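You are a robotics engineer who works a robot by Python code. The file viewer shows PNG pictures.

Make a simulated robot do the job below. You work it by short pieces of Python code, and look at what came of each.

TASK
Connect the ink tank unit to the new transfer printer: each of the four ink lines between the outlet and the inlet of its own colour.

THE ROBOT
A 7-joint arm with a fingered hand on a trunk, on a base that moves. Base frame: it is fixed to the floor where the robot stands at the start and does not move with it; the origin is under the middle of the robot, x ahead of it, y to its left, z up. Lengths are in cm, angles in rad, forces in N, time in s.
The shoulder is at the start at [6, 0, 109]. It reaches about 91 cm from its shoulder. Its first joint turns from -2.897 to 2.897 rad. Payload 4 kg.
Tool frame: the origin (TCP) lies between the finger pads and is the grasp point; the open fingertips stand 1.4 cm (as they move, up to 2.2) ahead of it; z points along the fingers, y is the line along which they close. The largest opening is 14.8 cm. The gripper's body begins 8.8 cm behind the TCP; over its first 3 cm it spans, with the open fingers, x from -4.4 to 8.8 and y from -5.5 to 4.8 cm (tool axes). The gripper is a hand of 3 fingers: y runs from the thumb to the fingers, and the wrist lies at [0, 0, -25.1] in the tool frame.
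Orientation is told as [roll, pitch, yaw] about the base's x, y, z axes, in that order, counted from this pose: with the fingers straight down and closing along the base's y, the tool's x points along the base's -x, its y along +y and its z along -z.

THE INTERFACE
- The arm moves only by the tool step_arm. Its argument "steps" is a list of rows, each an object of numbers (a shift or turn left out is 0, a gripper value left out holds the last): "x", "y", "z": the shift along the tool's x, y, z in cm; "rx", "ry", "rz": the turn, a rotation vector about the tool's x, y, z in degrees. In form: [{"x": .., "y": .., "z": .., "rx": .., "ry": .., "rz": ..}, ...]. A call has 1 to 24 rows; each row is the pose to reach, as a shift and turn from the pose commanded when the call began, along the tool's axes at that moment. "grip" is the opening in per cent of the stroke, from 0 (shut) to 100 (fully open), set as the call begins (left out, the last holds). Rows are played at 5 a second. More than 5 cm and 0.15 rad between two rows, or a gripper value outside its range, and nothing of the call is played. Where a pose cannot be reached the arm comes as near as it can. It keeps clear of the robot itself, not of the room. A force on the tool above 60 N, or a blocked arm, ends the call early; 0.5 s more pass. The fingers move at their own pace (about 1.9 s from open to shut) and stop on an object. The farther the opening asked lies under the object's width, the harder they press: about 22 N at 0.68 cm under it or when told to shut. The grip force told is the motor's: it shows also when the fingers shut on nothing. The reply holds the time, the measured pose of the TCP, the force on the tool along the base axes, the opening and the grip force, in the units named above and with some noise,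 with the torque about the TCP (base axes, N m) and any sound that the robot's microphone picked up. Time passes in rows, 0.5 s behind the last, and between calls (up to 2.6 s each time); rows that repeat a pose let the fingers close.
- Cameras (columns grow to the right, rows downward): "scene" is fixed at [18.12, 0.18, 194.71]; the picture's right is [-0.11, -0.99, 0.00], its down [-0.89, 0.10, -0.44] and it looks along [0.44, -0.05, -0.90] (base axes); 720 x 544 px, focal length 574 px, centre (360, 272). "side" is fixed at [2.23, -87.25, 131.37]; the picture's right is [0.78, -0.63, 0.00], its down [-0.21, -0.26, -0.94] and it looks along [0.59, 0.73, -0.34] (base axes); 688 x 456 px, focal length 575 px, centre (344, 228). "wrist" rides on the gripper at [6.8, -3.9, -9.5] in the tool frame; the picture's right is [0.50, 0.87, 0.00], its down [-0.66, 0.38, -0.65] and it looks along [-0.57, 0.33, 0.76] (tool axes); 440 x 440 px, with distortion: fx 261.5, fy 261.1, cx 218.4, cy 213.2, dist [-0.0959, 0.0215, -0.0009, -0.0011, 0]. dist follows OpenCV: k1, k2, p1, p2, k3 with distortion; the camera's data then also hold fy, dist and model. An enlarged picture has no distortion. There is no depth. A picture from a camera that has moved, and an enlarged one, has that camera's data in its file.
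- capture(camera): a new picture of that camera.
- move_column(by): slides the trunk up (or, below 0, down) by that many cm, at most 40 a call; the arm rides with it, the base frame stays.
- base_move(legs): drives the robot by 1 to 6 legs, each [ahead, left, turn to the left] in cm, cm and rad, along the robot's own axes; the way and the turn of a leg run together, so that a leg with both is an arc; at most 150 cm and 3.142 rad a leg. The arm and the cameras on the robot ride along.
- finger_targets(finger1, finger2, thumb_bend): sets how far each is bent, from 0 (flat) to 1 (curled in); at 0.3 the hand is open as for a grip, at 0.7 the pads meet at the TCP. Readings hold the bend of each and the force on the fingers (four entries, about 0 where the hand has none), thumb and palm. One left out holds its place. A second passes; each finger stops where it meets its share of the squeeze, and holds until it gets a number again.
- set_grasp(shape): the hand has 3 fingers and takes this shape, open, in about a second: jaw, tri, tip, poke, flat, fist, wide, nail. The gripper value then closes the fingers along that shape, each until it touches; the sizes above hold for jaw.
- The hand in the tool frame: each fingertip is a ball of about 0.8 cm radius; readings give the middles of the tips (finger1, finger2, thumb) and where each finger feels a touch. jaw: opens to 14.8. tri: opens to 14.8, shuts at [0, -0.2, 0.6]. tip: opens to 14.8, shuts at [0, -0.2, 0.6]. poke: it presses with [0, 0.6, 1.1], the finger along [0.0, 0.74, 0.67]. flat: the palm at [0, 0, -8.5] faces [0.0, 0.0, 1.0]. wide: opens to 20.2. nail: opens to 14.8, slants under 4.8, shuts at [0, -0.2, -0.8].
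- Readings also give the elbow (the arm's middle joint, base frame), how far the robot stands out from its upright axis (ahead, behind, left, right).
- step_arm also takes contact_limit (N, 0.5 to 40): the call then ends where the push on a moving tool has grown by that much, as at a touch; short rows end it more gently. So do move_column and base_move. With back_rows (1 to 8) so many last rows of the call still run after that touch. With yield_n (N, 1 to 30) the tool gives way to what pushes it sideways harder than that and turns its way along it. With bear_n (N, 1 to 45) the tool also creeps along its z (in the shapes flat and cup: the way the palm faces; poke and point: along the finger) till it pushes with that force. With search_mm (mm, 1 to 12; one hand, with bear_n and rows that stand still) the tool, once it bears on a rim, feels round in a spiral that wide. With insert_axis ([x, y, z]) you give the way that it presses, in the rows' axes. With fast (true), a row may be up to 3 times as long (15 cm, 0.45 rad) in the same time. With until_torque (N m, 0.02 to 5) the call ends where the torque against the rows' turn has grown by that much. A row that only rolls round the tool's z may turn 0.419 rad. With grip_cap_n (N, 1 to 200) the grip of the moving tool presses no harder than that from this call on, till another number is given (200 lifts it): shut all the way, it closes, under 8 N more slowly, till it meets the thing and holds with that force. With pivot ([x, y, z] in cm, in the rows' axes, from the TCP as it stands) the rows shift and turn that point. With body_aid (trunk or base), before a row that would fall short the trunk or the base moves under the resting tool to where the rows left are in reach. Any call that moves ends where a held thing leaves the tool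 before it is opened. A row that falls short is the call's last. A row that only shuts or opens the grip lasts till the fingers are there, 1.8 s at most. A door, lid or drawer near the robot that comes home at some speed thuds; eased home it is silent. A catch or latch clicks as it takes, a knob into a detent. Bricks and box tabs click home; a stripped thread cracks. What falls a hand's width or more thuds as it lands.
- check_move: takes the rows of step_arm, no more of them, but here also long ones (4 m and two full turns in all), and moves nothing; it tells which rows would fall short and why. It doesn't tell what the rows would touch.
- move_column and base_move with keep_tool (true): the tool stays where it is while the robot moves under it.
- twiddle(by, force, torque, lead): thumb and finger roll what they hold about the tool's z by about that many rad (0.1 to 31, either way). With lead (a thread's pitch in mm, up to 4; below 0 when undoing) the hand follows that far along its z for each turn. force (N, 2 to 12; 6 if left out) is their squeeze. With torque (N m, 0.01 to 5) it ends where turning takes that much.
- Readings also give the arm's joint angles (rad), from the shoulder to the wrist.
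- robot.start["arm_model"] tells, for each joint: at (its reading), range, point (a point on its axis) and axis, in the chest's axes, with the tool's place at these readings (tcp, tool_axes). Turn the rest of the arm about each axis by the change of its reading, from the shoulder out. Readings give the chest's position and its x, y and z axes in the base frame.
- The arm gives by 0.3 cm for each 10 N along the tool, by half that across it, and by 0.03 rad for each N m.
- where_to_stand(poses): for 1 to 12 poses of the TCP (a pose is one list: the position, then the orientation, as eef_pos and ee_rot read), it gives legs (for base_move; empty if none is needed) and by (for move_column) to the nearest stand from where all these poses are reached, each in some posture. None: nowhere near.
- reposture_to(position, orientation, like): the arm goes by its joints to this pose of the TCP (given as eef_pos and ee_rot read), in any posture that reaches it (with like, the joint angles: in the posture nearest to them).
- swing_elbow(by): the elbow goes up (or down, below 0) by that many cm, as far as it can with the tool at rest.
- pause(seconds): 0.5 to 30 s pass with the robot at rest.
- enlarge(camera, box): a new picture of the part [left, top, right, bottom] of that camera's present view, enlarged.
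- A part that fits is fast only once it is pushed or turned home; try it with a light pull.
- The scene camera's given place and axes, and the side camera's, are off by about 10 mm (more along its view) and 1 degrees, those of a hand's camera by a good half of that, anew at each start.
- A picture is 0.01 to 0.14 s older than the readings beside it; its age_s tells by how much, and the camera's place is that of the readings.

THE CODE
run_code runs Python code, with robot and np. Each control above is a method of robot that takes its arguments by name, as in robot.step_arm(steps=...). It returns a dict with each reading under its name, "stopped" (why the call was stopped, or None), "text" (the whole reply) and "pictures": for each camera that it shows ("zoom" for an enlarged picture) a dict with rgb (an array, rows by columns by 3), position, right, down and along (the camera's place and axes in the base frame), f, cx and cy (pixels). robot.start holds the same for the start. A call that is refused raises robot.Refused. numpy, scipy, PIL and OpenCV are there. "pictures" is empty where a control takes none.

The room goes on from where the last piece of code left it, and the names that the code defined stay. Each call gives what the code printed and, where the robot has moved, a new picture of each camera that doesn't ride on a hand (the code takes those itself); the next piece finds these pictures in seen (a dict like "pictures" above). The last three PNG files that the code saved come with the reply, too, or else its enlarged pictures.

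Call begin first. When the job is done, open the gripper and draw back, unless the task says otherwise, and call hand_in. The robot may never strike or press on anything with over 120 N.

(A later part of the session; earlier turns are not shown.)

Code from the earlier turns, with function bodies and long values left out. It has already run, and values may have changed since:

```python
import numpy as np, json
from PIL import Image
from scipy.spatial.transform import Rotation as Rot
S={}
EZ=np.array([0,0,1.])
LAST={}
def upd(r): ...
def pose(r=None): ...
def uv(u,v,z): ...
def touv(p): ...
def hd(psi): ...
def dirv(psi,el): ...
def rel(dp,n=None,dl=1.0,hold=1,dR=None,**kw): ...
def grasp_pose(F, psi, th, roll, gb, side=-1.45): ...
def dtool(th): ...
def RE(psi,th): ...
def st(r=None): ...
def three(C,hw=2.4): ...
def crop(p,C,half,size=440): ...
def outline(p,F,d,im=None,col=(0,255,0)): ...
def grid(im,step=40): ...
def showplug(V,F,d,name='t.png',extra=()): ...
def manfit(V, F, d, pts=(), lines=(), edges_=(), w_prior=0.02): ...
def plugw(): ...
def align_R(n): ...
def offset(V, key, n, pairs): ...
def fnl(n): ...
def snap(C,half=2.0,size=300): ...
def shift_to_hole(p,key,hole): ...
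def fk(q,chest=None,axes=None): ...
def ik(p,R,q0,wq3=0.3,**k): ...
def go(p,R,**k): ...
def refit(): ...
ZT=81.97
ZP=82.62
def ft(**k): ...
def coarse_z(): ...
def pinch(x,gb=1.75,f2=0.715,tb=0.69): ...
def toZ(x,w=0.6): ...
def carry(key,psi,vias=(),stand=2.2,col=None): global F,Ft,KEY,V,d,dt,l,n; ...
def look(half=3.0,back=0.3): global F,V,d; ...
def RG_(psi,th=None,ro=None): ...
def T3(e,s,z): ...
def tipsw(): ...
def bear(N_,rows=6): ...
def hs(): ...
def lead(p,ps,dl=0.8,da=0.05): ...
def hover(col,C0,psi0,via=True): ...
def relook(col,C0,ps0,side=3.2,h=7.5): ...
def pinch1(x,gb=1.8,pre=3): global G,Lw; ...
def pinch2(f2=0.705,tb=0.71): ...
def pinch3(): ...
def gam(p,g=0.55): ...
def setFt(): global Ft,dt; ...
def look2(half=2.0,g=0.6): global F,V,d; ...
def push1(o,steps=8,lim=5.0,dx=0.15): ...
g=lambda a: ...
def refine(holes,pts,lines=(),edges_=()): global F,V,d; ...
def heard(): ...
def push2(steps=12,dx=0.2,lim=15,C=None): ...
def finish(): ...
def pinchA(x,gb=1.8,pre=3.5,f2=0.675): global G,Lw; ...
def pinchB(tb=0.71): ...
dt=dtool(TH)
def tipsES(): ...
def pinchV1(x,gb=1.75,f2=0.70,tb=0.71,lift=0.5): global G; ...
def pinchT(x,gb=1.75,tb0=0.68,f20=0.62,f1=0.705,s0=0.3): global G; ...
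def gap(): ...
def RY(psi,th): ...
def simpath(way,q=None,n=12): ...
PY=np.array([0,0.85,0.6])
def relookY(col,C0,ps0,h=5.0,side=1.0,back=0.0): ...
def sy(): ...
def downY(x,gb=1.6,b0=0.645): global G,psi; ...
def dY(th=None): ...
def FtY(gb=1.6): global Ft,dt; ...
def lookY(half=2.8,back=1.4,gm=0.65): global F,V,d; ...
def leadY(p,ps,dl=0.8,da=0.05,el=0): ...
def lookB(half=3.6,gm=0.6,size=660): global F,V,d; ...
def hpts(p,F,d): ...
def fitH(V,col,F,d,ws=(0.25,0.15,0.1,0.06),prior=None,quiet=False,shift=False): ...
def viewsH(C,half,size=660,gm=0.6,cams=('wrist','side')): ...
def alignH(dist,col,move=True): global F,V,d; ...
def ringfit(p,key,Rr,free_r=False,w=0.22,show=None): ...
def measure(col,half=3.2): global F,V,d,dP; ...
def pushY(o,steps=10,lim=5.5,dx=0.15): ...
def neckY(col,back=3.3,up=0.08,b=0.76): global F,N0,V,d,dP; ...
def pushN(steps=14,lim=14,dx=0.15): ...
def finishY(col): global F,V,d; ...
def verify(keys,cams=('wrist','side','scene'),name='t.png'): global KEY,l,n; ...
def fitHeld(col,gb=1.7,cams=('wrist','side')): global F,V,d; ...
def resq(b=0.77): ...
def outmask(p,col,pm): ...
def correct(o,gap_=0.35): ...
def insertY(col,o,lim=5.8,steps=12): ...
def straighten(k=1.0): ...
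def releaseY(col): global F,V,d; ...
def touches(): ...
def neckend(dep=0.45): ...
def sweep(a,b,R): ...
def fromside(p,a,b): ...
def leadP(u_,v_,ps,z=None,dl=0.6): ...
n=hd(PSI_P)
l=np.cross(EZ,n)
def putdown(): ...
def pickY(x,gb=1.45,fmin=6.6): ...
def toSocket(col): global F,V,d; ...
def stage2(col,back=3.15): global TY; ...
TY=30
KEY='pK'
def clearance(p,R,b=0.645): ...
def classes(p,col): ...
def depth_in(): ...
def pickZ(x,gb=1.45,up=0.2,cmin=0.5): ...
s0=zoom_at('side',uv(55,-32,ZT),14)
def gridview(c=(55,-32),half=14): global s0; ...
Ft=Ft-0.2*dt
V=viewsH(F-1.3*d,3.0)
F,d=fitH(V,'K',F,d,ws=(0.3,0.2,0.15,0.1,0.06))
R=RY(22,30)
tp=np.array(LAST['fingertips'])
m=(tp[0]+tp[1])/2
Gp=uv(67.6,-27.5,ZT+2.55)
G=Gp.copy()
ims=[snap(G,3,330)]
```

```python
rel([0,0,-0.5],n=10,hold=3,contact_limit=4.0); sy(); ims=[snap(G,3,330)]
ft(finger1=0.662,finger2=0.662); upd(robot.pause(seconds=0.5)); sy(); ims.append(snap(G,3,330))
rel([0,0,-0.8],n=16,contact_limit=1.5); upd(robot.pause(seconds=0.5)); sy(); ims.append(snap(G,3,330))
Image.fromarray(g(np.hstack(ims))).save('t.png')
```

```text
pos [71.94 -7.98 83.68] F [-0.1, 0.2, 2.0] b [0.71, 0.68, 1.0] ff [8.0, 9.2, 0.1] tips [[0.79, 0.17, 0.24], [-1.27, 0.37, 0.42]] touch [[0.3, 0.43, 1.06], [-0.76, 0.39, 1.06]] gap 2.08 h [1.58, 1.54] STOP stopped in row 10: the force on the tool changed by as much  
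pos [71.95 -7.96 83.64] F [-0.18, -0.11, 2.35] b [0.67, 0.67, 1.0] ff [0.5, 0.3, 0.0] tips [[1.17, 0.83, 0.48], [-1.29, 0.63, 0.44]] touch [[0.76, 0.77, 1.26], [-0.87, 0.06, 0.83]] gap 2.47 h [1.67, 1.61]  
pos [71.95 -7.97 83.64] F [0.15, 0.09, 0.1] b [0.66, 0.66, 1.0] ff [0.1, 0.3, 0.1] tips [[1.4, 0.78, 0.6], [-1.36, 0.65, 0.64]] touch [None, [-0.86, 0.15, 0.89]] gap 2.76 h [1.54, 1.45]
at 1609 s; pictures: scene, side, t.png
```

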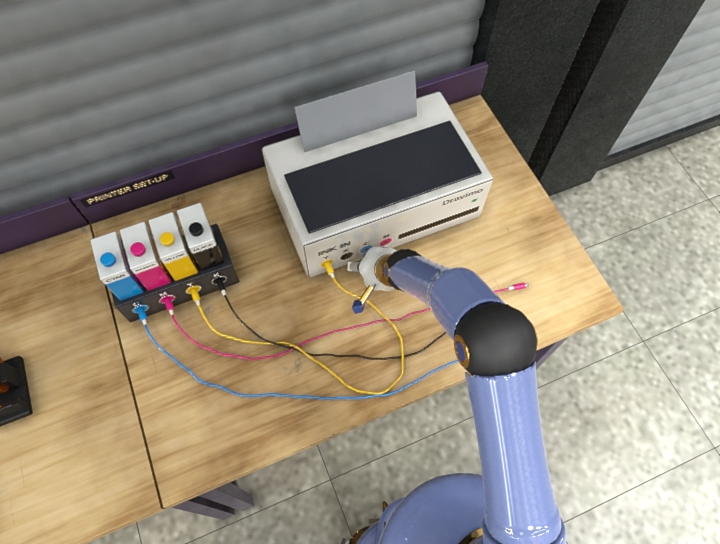

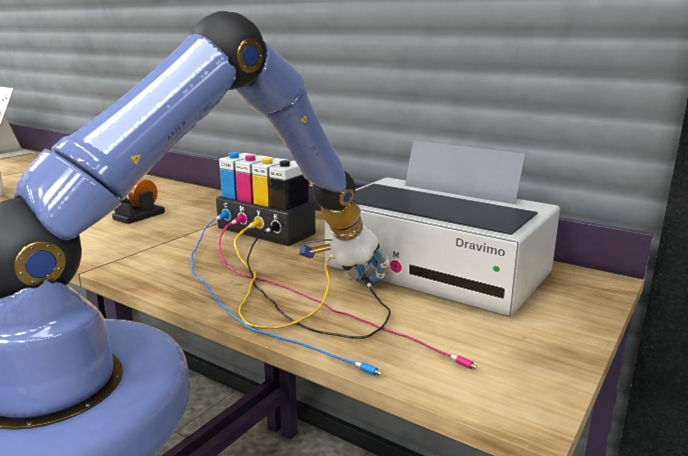

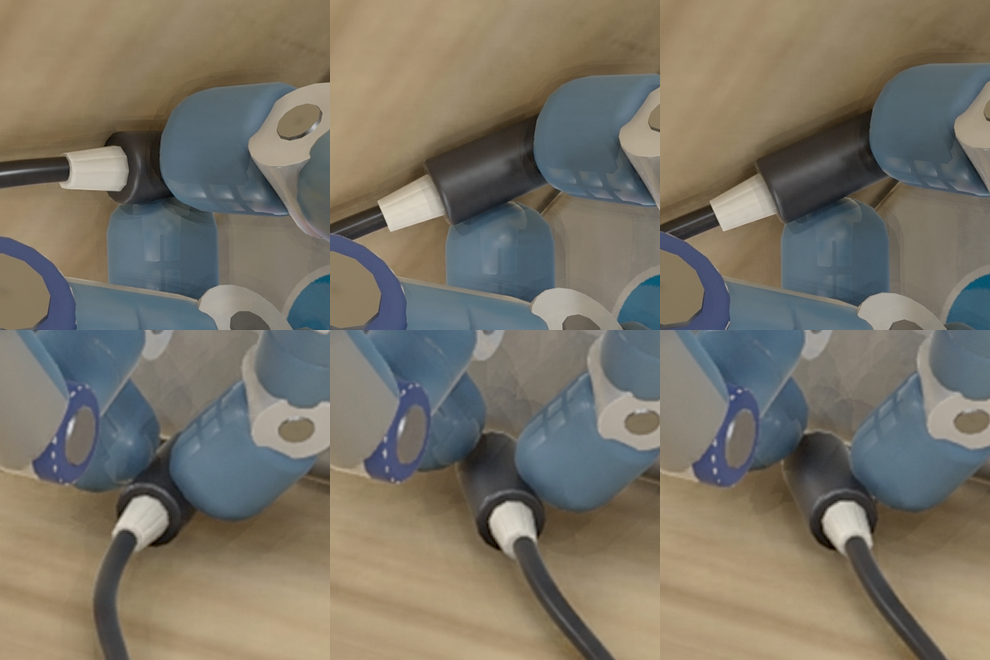

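```python
rel(-0.35*n+0.0*l,n=3,hold=2); sy()
rel([0,0,-0.6],n=12,hold=2,contact_limit=3.0); sy(); ims=[snap(G,3,330)]
ft(finger1=0.72,finger2=0.72); upd(robot.pause(seconds=0.5)); sy(); ims.append(snap(G,3,330))
rel([0,0,0.45],n=3,hold=3); sy(); ims.append(snap(G,3,330))
Image.fromarray(g(np.hstack(ims))).save('t.png')
```

```text
pos [71.8  -7.9  83.54] F [0.16, -0.17, 0.66] b [0.66, 0.66, 1.0] ff [0.0, 1.1, 0.0] tips [[1.47, 0.7, 0.57], [-1.26, 0.87, 0.69]] touch [None, [-0.97, 0.16, 0.93]] gap 2.74 h [1.42, 1.41]  
pos [71.74 -7.97 83.41] F [0.5, -0.9, 0.5] b [0.66, 0.66, 1.0] ff [0.5, 0.5, 0.0] tips [[1.41, 0.78, 0.5], [-1.39, 0.71, 0.61]] touch [[0.94, 0.76, 1.12], [-0.87, 0.15, 0.84]] gap 2.80 h [1.39, 1.27] STOP stopped in row 8: the force on the tool changed by as much a 
pos [71.7  -8.   83.74] F [-0.22, 1.12, 6.82] b [0.67, 0.66, 1.0] ff [6.7, 4.1, 0.1] tips [[1.14, 0.43, 0.78], [-1.07, 0.68, 0.86]] touch [[0.76, 0.55, 1.28], [-0.92, 0.19, 1.03]] gap 2.23 h [1.31, 1.38]  
pos [71.8  -8.11 83.96] F [0.07, 0.84, 2.42] b [0.68, 0.68, 1.0] ff [3.7, 2.4, 0.0] tips [[1.01, 0.34, 0.75], [-0.89, 0.52, 0.73]] touch [[0.75, 0.34, 1.53], [-0.56, 0.06, 0.99]] gap 1.91 h [1.51, 1.62]
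at 1616 s; pictures: scene, side, t.png
```

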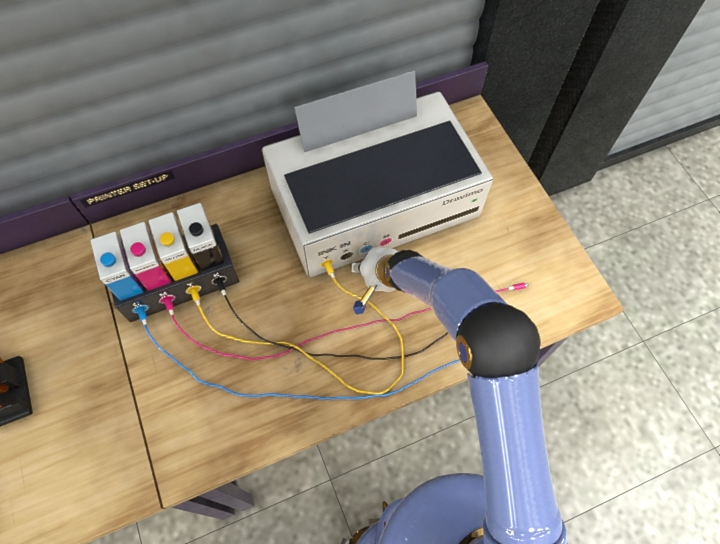

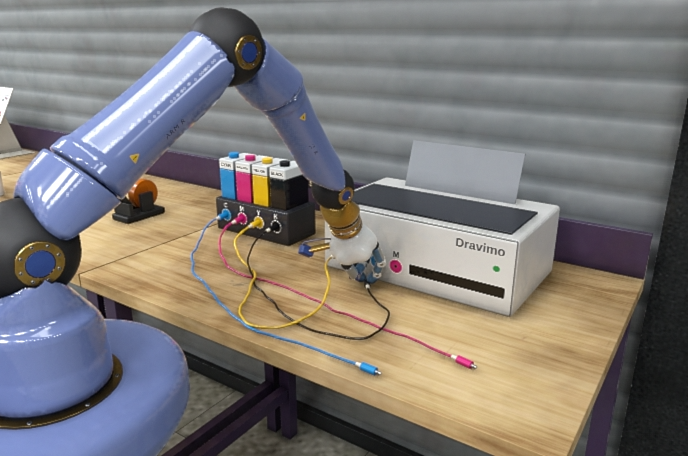

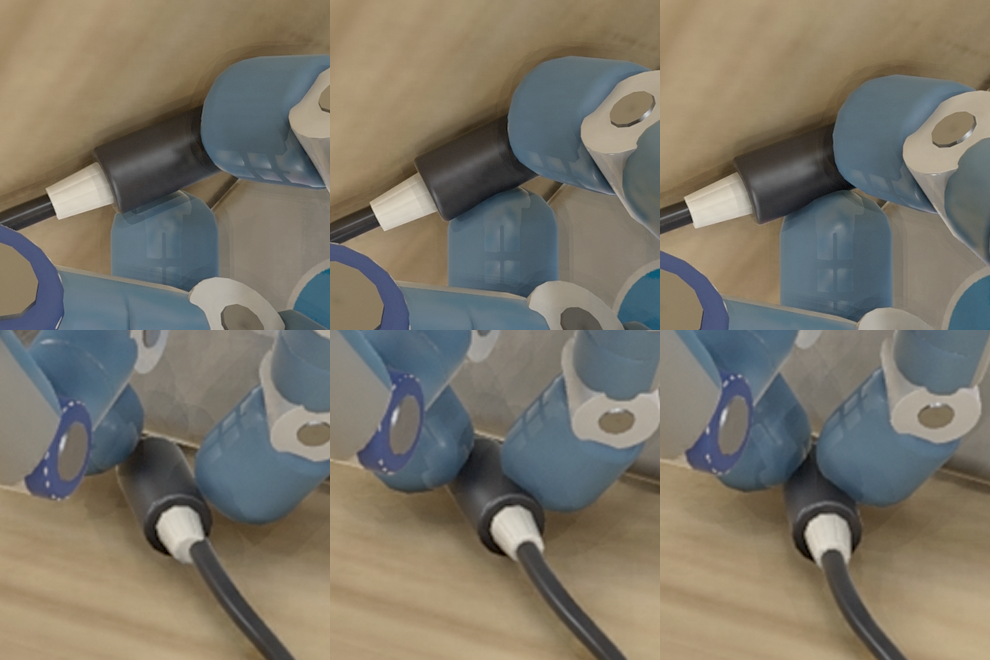

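```python
tp=np.array(LAST['fingertips']); m=(tp[0]+tp[1])/2
P,R=pose(); M=P+R@m; print(touv(M))
for (u_,v_,ps) in [(65.5,-29,26),(62.5,-31.5,34),(60,-33,38)]:
    R=RY(ps,30); go(uv(u_,v_,M[2]+0.02)-R@m,R,dl=0.4,da=0.04); sy()
    if min(LAST['finger forces'][:2])<0.7: break
ft(finger1=0.645,finger2=0.645); sy(); rel([0,0,4],n=5); gridview((55,-36))
```

```text
[ 67.61 -27.21  83.53]
pos [ 70.1  -10.26  84.03] F [0.1, 0.4, 2.5] b [0.68, 0.7, 1.0] ff [3.7, 2.5, 0.0] tips [[0.83, 0.36, 0.86], [-0.79, 0.49, 0.56]] touch [[0.51, 0.31, 1.4], [-0.45, 0.1, 1.07]] gap 1.65 h [1.49, 1.82]  
pos [ 68.33 -13.84  83.96] F [2.1, 2.3, 7.0] b [0.67, 0.69, 1.0] ff [5.0, 4.0, 0.1] tips [[0.75, 0.47, 0.99], [-0.72, 0.56, 0.72]] touch [[0.4, 0.55, 1.51], [-0.43, 0.31, 1.22]] gap 1.50 h [1.37, 1.64]  
pos [ 66.12 -15.86  84.1 ] F [2.1, 0.4, 5.4] b [0.68, 0.69, 1.0] ff [3.6, 4.9, 0.1] tips [[0.66, 0.37, 0.88], [-0.72, 0.56, 0.72]] touch [[0.36, 0.36, 1.5], [-0.54, 0.41, 1.29]] gap 1.40 h [1.55, 1.79]  
pos [ 66.05 -15.92  83.82] F [0.53, 0.1, 1.53] b [0.64, 0.64, 1.0] ff [0.0, 0.1, 0.0] tips [[1.61, 0.91, 0.76], [-1.59, 0.87, 0.59]] touch [None, None] gap 3.20 h [1.64, 1.77]
at 1626 s; pictures: scene, side, t.png
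```

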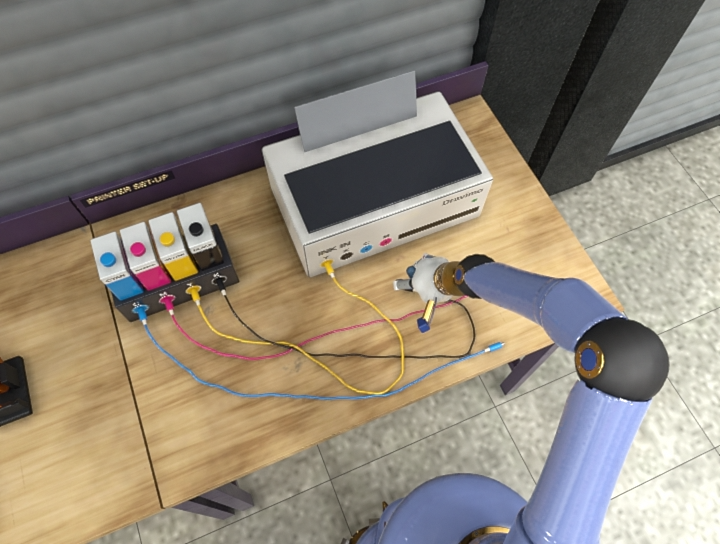

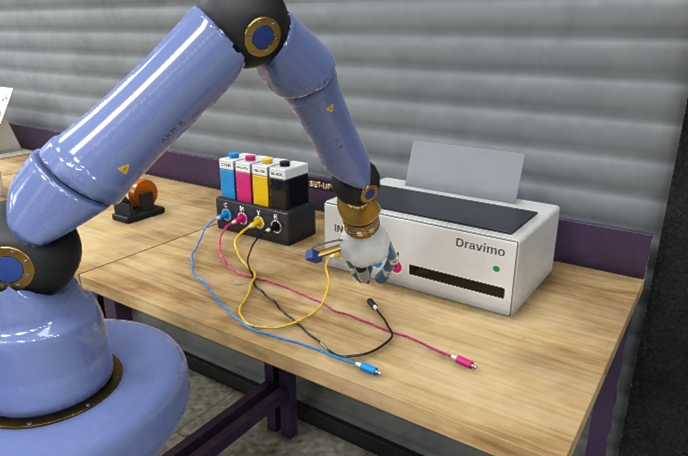

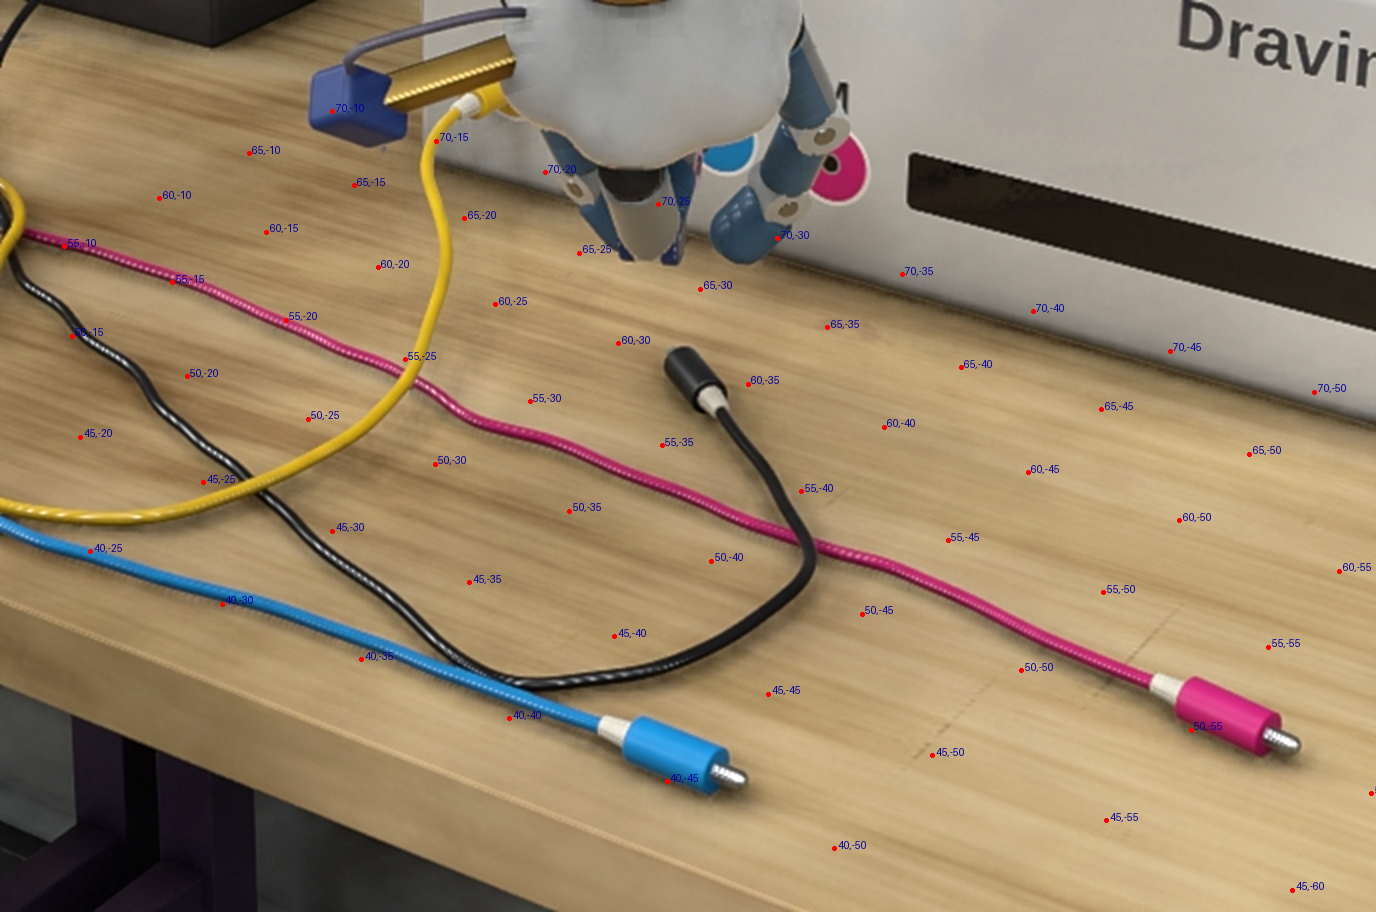

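```python
def pick2(x,gb=1.35,b1=0.668,lift=0.7):
    R=RY(x[3],TY); c=clearance(x[:3]-gb*hd(x[3])-R@PY,R); print('clear',c)
    if c<0.9: raise RuntimeError('too near')
    ims=downY(x,gb=gb)[1:]
    rel([0,0,0.25],n=2,hold=2)
    ft(finger1=b1,finger2=b1); upd(robot.pause(seconds=0.5)); sy()
    rel([0,0,-0.6],n=15,contact_limit=1.8); upd(robot.pause(seconds=0.5)); sy(); ims.append(snap(G,3,330))
    ft(finger1=0.77,finger2=0.77); upd(robot.pause(seconds=0.5)); sy(); ims.append(snap(G,3,330))
    rel([0,0,lift],n=3,hold=3); sy(); ims.append(snap(G+0.4*EZ,3,330))
    Image.fromarray(g(np.hstack(ims))).save('t.png')
C0,ps0=fromside(s0,(680/2,362/2),(708/2,396/2))
x=relookY('K',C0,ps0,h=5.0,side=1.3,back=0.3)
```

```text
[ 58.59 -33.85  82.62] 69.7
plug K [ 67.82 -14.25  82.21  69.44  -0.  ] iou 0.73 sd [0.04 0.03 0.03 0.19 0.  ]
front at [ 60.86 -32.34  82.62]
at 1628 s; pictures: scene, side, w.png, loc.png
```

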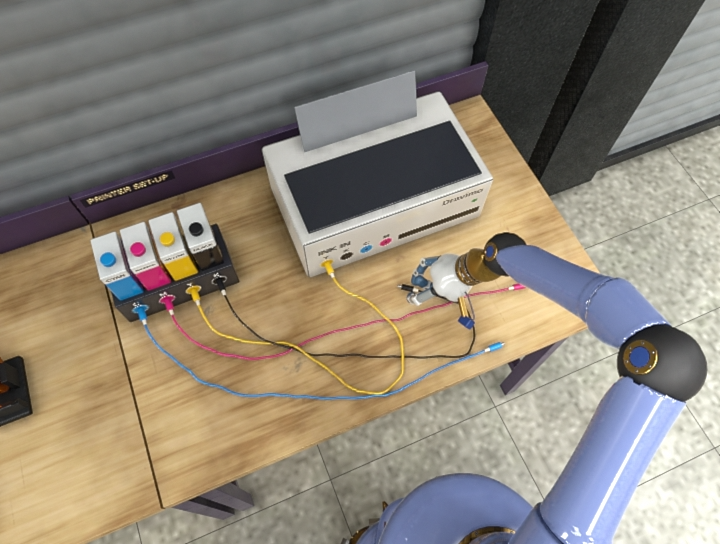

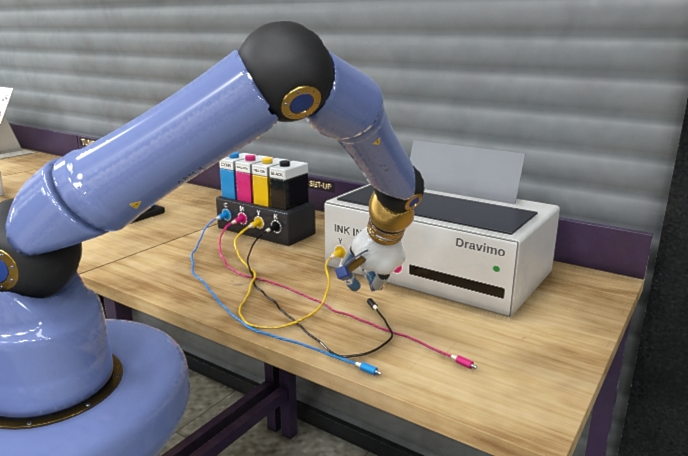

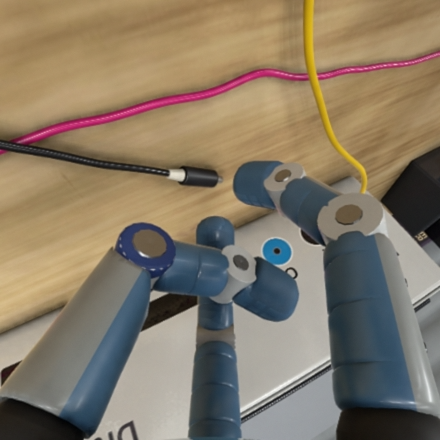

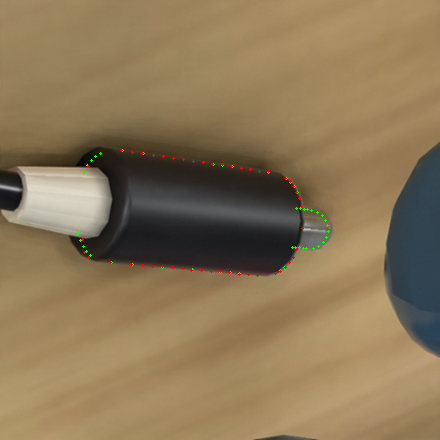

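```python
pick2(x,gb=1.35)
fitHeld('K',1.35); depth_in()
```

```text
clear 6.6
pos [ 66.53 -16.63  83.97] F [0.2, 0.12, -0.27] b [0.64, 0.64, 1.0] ff [0.0, 0.0, 0.0] tips [[1.64, 1.05, 0.63], [-1.59, 0.87, 0.59]] touch [None, None] gap 3.24 h [1.99, 1.92]  
pos [ 66.5  -16.78  83.08] F [0.7, 0.0, 1.8] b [0.64, 0.64, 1.0] ff [0.0, 0.9, 0.0] tips [[1.67, 1.01, 0.55], [-1.61, 1.01, 0.6]] touch [None, [-1.75, 0.53, 1.43]] gap 3.28 h [1.15, 1.09] STOP stopped in row 15: the force on the tool changed by as much  
pos [ 66.5  -16.72  83.37] F [-0.02, -0.09, 0.29] b [0.66, 0.66, 0.99] ff [0.0, 0.1, 0.1] tips [[1.28, 0.85, 0.59], [-1.31, 0.81, 0.6]] touch [None, None] gap 2.59 h [1.32, 1.28]  
pos [ 66.53 -16.69  83.19] F [-0.2, -0.04, 1.12] b [0.67, 0.66, 1.0] ff [0.5, 1.7, 0.1] tips [[1.24, 0.7, 0.59], [-1.21, 0.81, 0.57]] touch [[0.8, 0.47, 0.86], [-1.24, 0.46, 1.3]] gap 2.45 h [1.07, 1.13]  
pos [ 66.57 -16.67  83.29] F [-0.69, 0.9, 3.23] b [0.7, 0.69, 1.0] ff [8.3, 10.3, 0.0] tips [[0.98, 0.2, 0.24], [-1.23, 0.32, 0.52]] touch [[0.43, 0.2, 0.63], [-0.79, 0.14, 0.7]] gap 2.23 h [1.21, 1.03]  
pos [ 66.57 -16.74  83.85] F [0.22, -0.18, -0.27] b [0.71, 0.69, 1.0] ff [7.3, 7.5, 0.1] tips [[0.95, 0.23, 0.32], [-1.24, 0.15, 0.39]] touch [[0.48, 0.18, 0.9], [-0.73, 0.04, 0.56]] gap 2.19 h [1.72, 1.61]  
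fitH [ 67.29 -15.05  83.09  69.12   1.95] sd [0.03 0.02 0.02 0.55 0.58] n [32, 43] pin tip (ahead,left,up) [-9.21 -8.62 -3.34]
Ft [-0.08  1.22  1.57] [-0.    0.88  0.47]
pinch 1.48 behind the front, axis 0.60 under the tips tilt 27.8 yaw -0.3
at 1646 s; pictures: scene, side, t.png, loc.png
```

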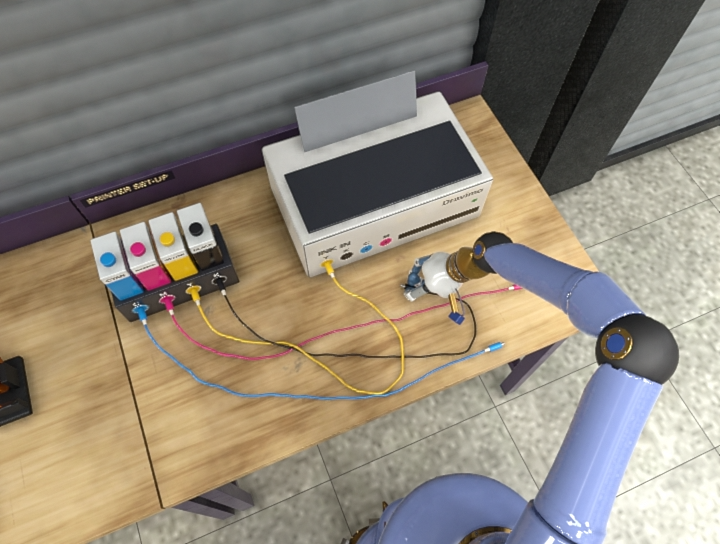

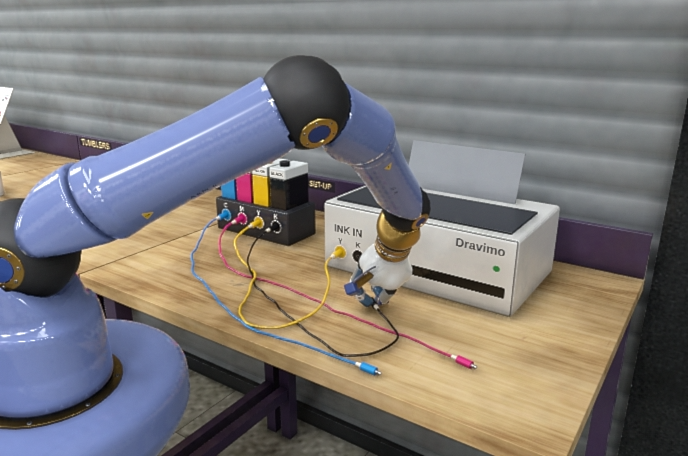

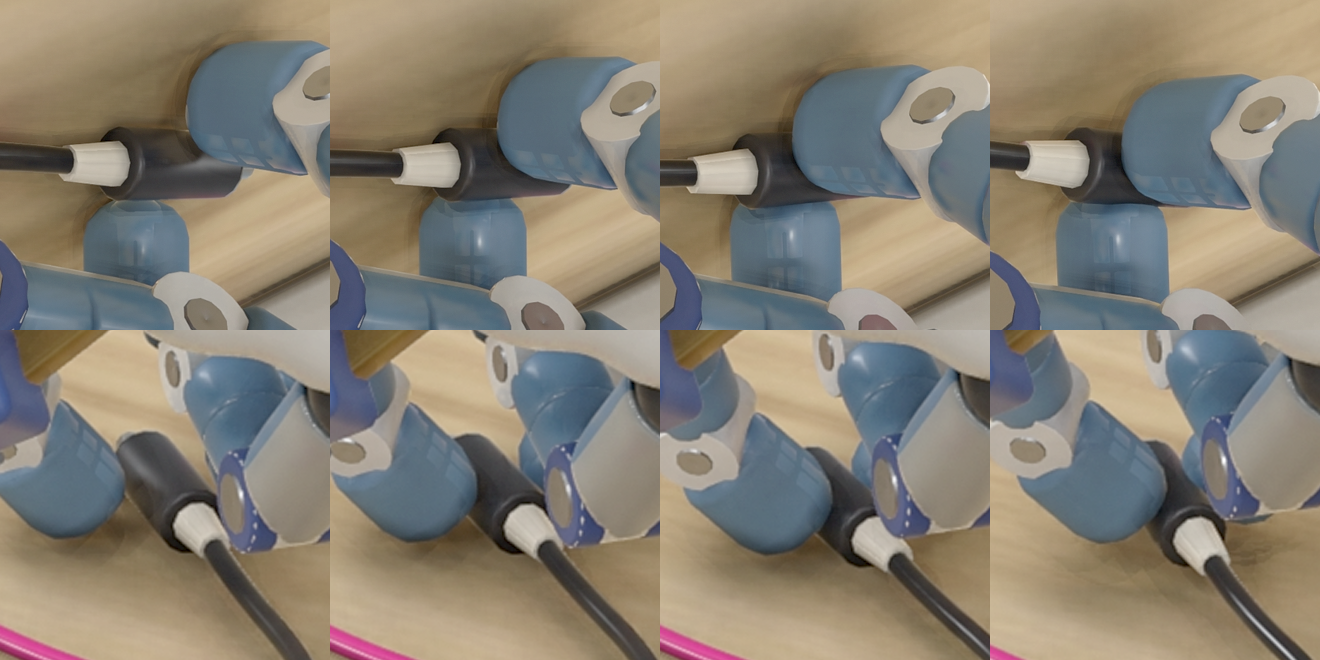

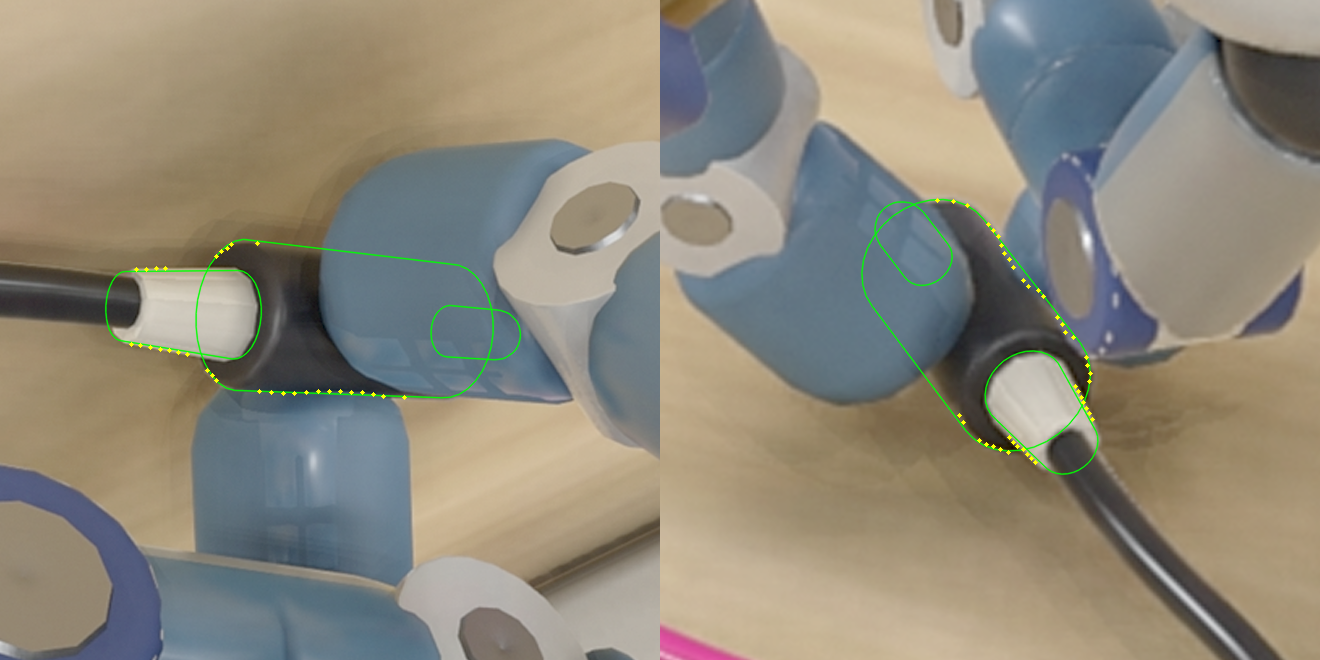

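```python
def refit(col,ws=(0.3,0.2,0.15,0.1,0.06)):
    global F,d,V
    upd(robot.pause(seconds=0.5)); F,d=plugw(); V=viewsH(F-1.3*d,3.0); F,d=fitH(V,col,F,d,ws=ws); setFt(); depth_in()
leadP(63,-30,55,z=ZP+0.6,dl=0.5)
leadP(65,-28.3,35,z=ZP+0.7,dl=0.5)
leadP(66,-27.5,16,z=ZP+0.8,dl=0.5)
refit('K')
```

```text
pos [ 67.59 -13.26  84.07] F [0.2, 0.4, -0.6] b [0.71, 0.69, 1.0] ff [7.2, 7.4, 0.0] tips [[0.95, 0.23, 0.32], [-1.24, 0.15, 0.39]] touch [[0.52, 0.32, 0.95], [-0.73, 0.06, 0.65]] gap 2.19 h [1.94, 1.84]  
[0.508, 0.935, 0.661, 1.691, -0.145, 0.374, -0.977] 4.9
pos [ 68.67 -10.45  83.94] F [-0.5, 0.1, 0.0] b [0.71, 0.69, 1.0] ff [7.3, 7.3, 0.0] tips [[0.95, 0.23, 0.32], [-1.24, 0.15, 0.39]] touch [[0.5, 0.29, 1.04], [-0.69, 0.11, 0.69]] gap 2.19 h [1.81, 1.71]  
[0.225, 0.822, 0.412, 1.77, -0.005, 0.154, -0.616] 4.0
pos [69.38 -8.9  84.14] F [0.0, -1.0, 0.2] b [0.71, 0.69, 1.0] ff [7.3, 7.1, 0.0] tips [[0.95, 0.23, 0.32], [-1.24, 0.15, 0.39]] touch [[0.53, 0.26, 1.03], [-0.78, 0.14, 0.76]] gap 2.19 h [2.01, 1.91]  
[-0.161, 0.763, 0.051, 1.787, 0.187, 0.073, -0.283] 4.0
fitH [71.23 -8.53 83.37 13.21  5.1 ] sd [0.01 0.01 0.01 0.19 0.19] n [25, 37] pin tip (ahead,left,up) [-3.25 -4.25 -3.01]
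pinch 1.47 behind the front, axis 0.67 under the tips tilt 24.7 yaw -3.2
at 1652 s; pictures: scene, side, loc.png
```

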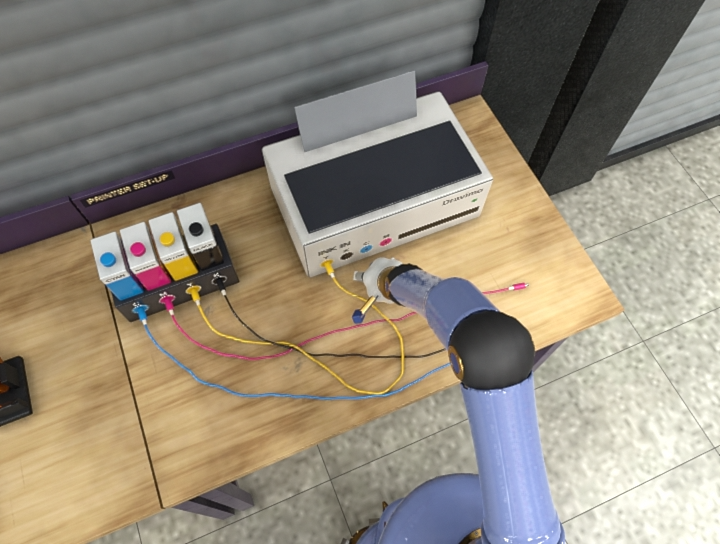

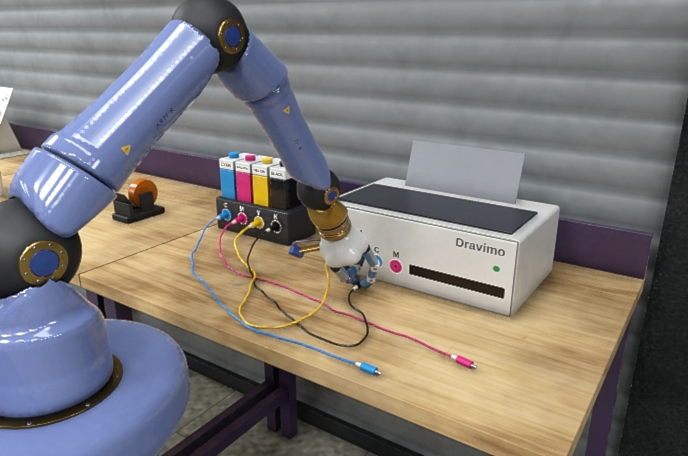

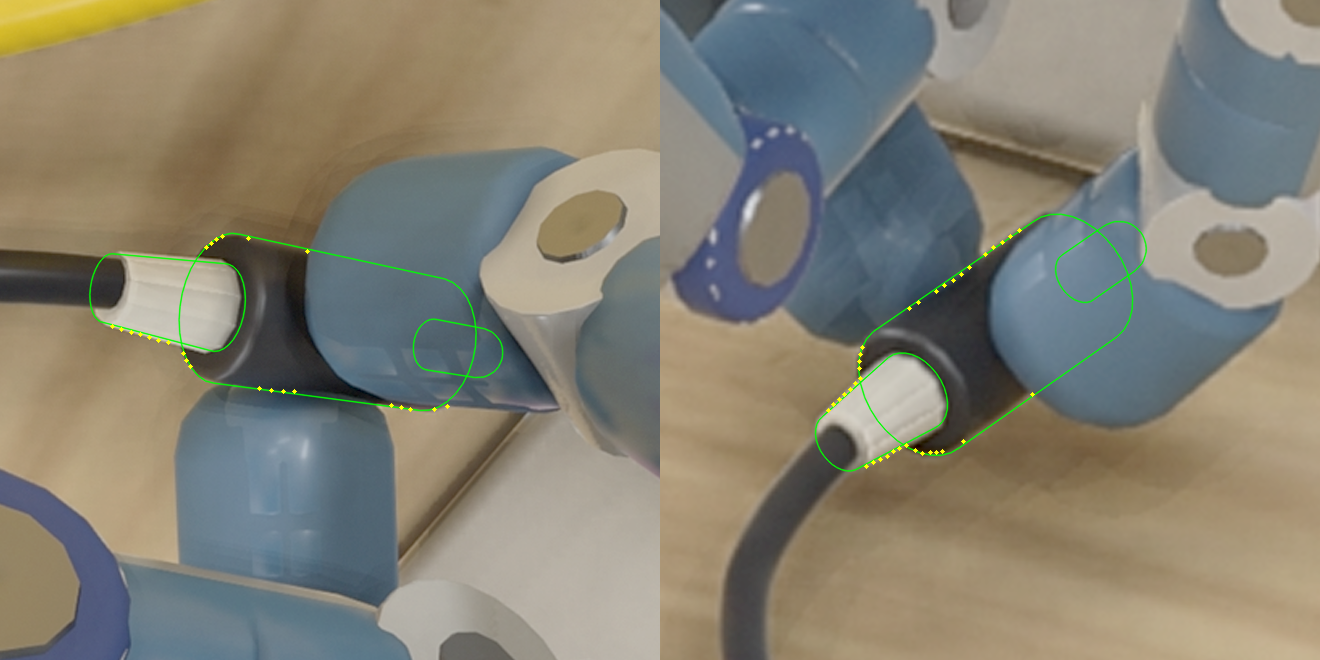

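```python
for i in range(3):
    upd(robot.pause(seconds=2)); sy(); refit('K',ws=(0.15,0.1,0.06))
```

```text
pos [69.4  -8.89 84.12] F [0.04, 0.11, -0.1] b [0.71, 0.69, 1.0] ff [7.3, 7.1, 0.0] tips [[0.95, 0.23, 0.32], [-1.24, 0.15, 0.39]] touch [[0.48, 0.34, 1.0], [-0.62, 0.15, 0.83]] gap 2.19 h [1.99, 1.89]  
fitH [71.23 -8.53 83.37 13.19  5.15] sd [0.01 0.01 0.01 0.19 0.18] n [26, 36] pin tip (ahead,left,up) [-3.24 -4.25 -3.01]
pinch 1.46 behind the front, axis 0.67 under the tips tilt 24.7 yaw -3.2
pos [69.4  -8.89 84.12] F [0.01, 0.05, -0.12] b [0.71, 0.69, 1.0] ff [7.3, 7.0, 0.1] tips [[0.95, 0.23, 0.32], [-1.24, 0.15, 0.39]] touch [[0.5, 0.29, 1.04], [-0.71, 0.2, 0.78]] gap 2.19 h [1.99, 1.89]  
fitH [71.23 -8.52 83.37 13.27  5.17] sd [0.01 0.01 0.01 0.19 0.18] n [24, 37] pin tip (ahead,left,up) [-3.25 -4.24 -3.01]
pinch 1.46 behind the front, axis 0.67 under the tips tilt 24.7 yaw -3.1
pos [69.4  -8.89 84.12] F [-0.06, 0.08, -0.08] b [0.71, 0.69, 1.0] ff [7.2, 7.1, 0.0] tips [[0.95, 0.23, 0.32], [-1.24, 0.15, 0.39]] touch [[0.53, 0.27, 0.95], [-0.67, 0.21, 0.77]] gap 2.19 h [1.99, 1.89]  
fitH [71.23 -8.53 83.37 13.21  5.19] sd [0.01 0.01 0.01 0.2  0.19] n [24, 37] pin tip (ahead,left,up) [-3.25 -4.25 -3.01]
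pinch 1.46 behind the front, axis 0.67 under the tips tilt 24.7 yaw -3.2
at 1660 s; pictures: scene, side, loc.png
```

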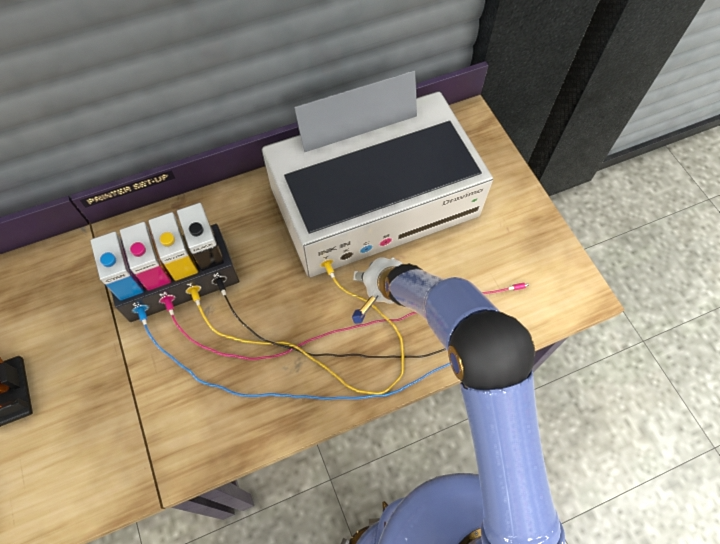

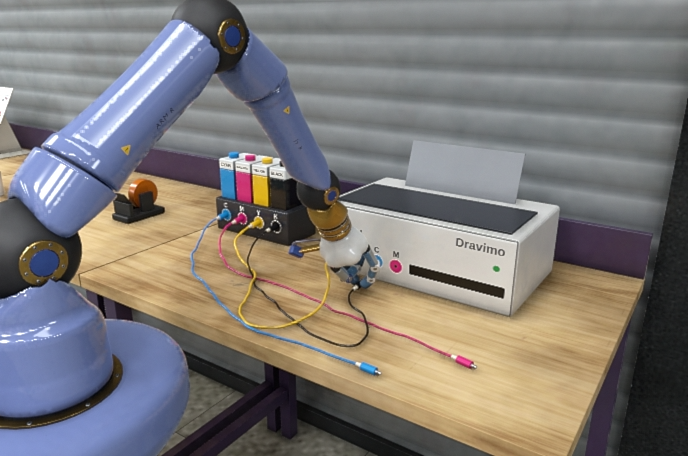

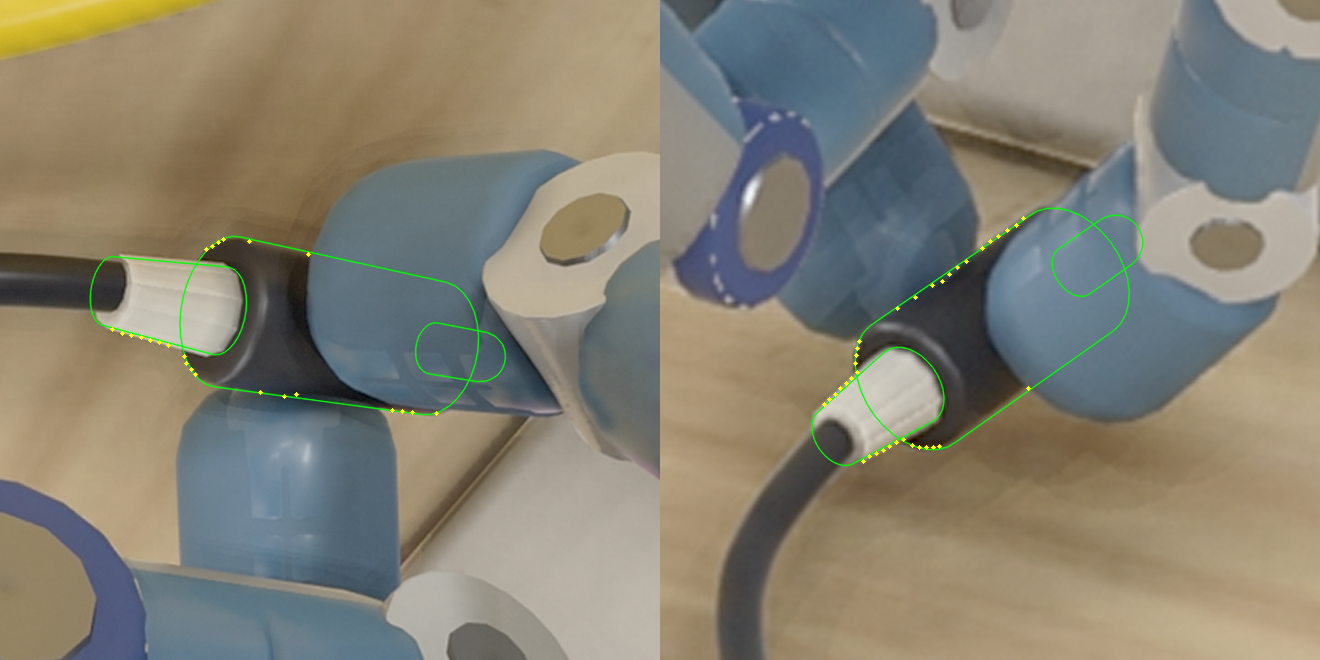

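```python
def leadR(u_,v_,z,ps,el=0,rho=0,dl=0.3,da=0.03):
    yaw=np.degrees(np.arctan2(dt[0],np.hypot(dt[1],dt[2]))); tl=np.degrees(np.arctan2(dt[2],dt[1]))
    R=RY(ps-yaw,tl+el); D=dirv(ps,el); R=Rot.from_rotvec(D*np.radians(rho)).as_matrix()@R
    p=uv(u_,v_,z)-R@Ft; c=clearance(p,R,b=0.69)
    if c<0.8: raise RuntimeError('too near %s'%c)
    go(p,R,dl=dl,da=da); sy()
    if min(LAST['finger forces'][:2])<3: raise RuntimeError('grip weak')
def tilt(): return np.degrees(np.arctan2(dt[2],dt[1]))
leadR(66,-27.3,ZP+1.8,17,el=8,rho=8); refit('K',ws=(0.2,0.15,0.1,0.06))
if tilt()>22:
    leadR(66,-26.5,ZP+3.0,18,el=10,rho=14); refit('K',ws=(0.2,0.15,0.1,0.06))
```

```text
pos [69.02 -8.93 85.21] F [0.6, -0.6, -0.1] b [0.71, 0.69, 1.0] ff [7.2, 7.0, 0.0] tips [[0.95, 0.23, 0.32], [-1.24, 0.15, 0.39]] touch [[0.48, 0.36, 0.97], [-0.73, 0.2, 0.82]] gap 2.19 h [3.23, 2.83]  
fitH [70.94 -8.36 84.5  15.59  9.8 ] sd [0.02 0.01 0.01 0.25 0.26] n [21, 21] pin tip (ahead,left,up) [-3.49 -3.96 -1.8 ]
pinch 1.52 behind the front, axis 0.74 under the tips tilt 22.8 yaw -4.2
pos [68.93 -8.31 86.38] F [0.3, 0.4, 0.1] b [0.71, 0.69, 1.0] ff [7.0, 6.5, 0.1] tips [[0.95, 0.23, 0.32], [-1.11, 0.23, 0.38]] touch [[0.48, 0.4, 0.97], [-0.68, 0.25, 0.93]] gap 2.06 h [4.51, 3.96]  
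fitH [70.8  -7.47 85.64 18.69  9.22] sd [0.02 0.02 0.01 0.25 0.3 ] n [22, 23] pin tip (ahead,left,up) [-3.36 -3.03 -0.67]
pinch 1.54 behind the front, axis 0.84 under the tips tilt 23.8 yaw -3.9
at 1664 s; pictures: scene, side, loc.png
```

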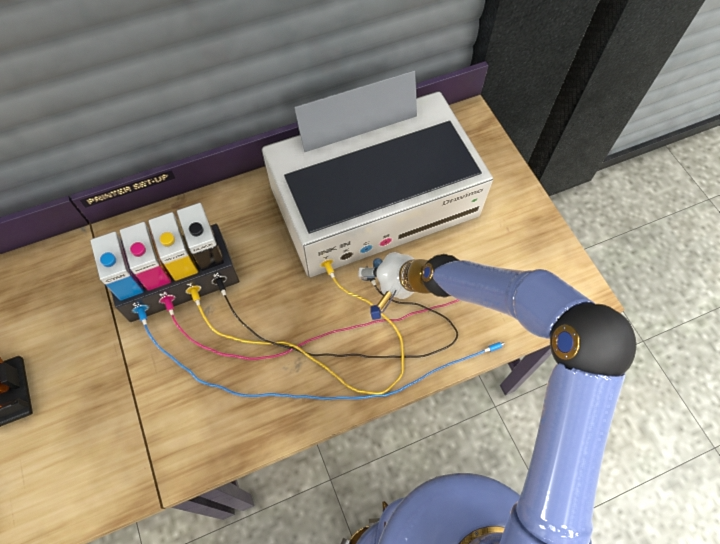

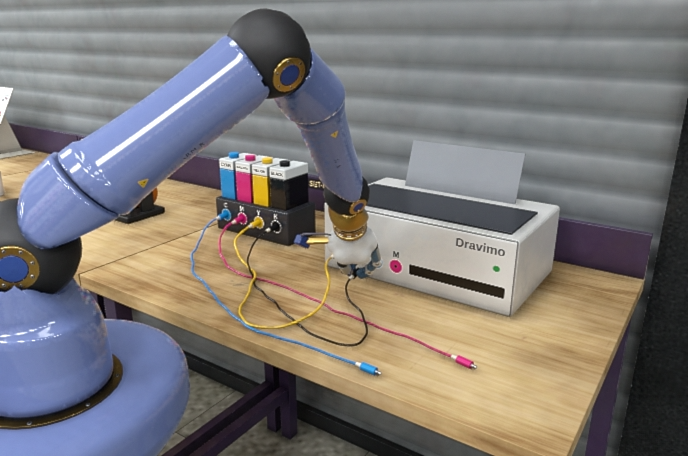

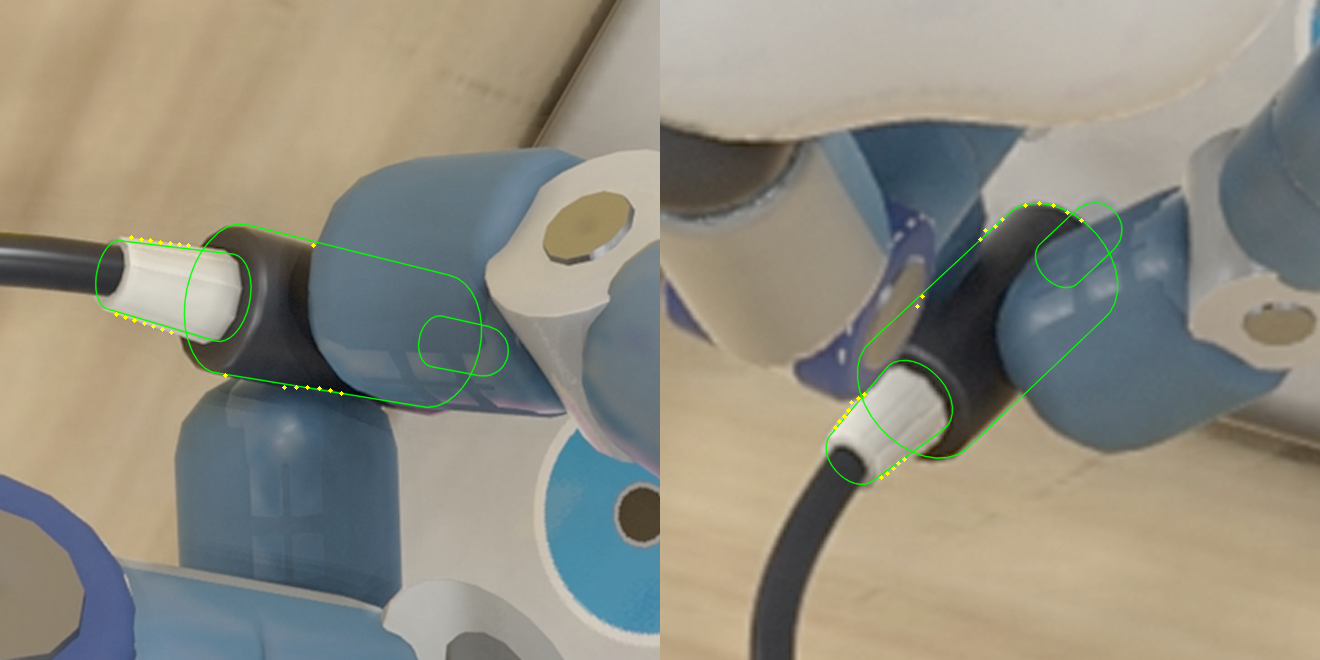

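```python
leadR(65.5,-28,ZP+1.0,22,el=3,rho=4,dl=0.4)
leadR(64,-33,ZP+0.4,35,dl=0.5,da=0.05)
leadR(62.5,-41,ZP+0.4,30,dl=0.6,da=0.05)
putdown(); rel([0,0,3],n=3); gridview((55,-36))
```

```text
pos [68.79 -9.74 84.56] F [0.9, -0.2, -0.7] b [0.71, 0.69, 1.0] ff [7.0, 6.4, 0.1] tips [[0.95, 0.23, 0.32], [-1.11, 0.23, 0.38]] touch [[0.49, 0.37, 0.98], [-0.83, 0.25, 0.9]] gap 2.06 h [2.47, 2.28]  
pos [ 69.01 -15.45  83.92] F [-0.3, 0.6, -0.2] b [0.71, 0.69, 1.0] ff [6.9, 6.8, 0.0] tips [[0.75, 0.15, 0.17], [-1.25, 0.21, 0.41]] touch [[0.38, 0.42, 1.09], [-0.9, 0.24, 1.16]] gap 2.02 h [1.86, 1.65]  
pos [ 69.44 -23.42  84.21] F [-0.6, 0.1, 0.8] b [0.71, 0.69, 1.0] ff [6.8, 6.9, 0.0] tips [[0.75, 0.15, 0.17], [-1.25, 0.21, 0.41]] touch [[0.39, 0.34, 1.05], [-0.84, 0.27, 1.21]] gap 2.02 h [2.15, 1.95]  
pos [ 69.48 -23.17  83.77] F [0.1, -0.1, 0.3] b [0.71, 0.69, 1.0] ff [7.0, 7.2, 0.0] tips [[0.75, 0.15, 0.17], [-1.25, 0.21, 0.41]] touch [[0.39, 0.4, 1.01], [-0.72, 0.29, 1.13]] gap 2.02 h [1.7, 1.51] STOP stopped in row 7: the force on the tool changed by as much a 
pos [ 69.49 -23.17  83.77] F [0.06, 0.12, -0.17] b [0.64, 0.64, 1.0] ff [0.0, 0.1, 0.1] tips [[1.68, 0.87, 0.63], [-1.68, 0.83, 0.62]] touch [None, None] gap 3.36 h [1.57, 1.57]
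at 1677 s; pictures: scene, side, t.png
```

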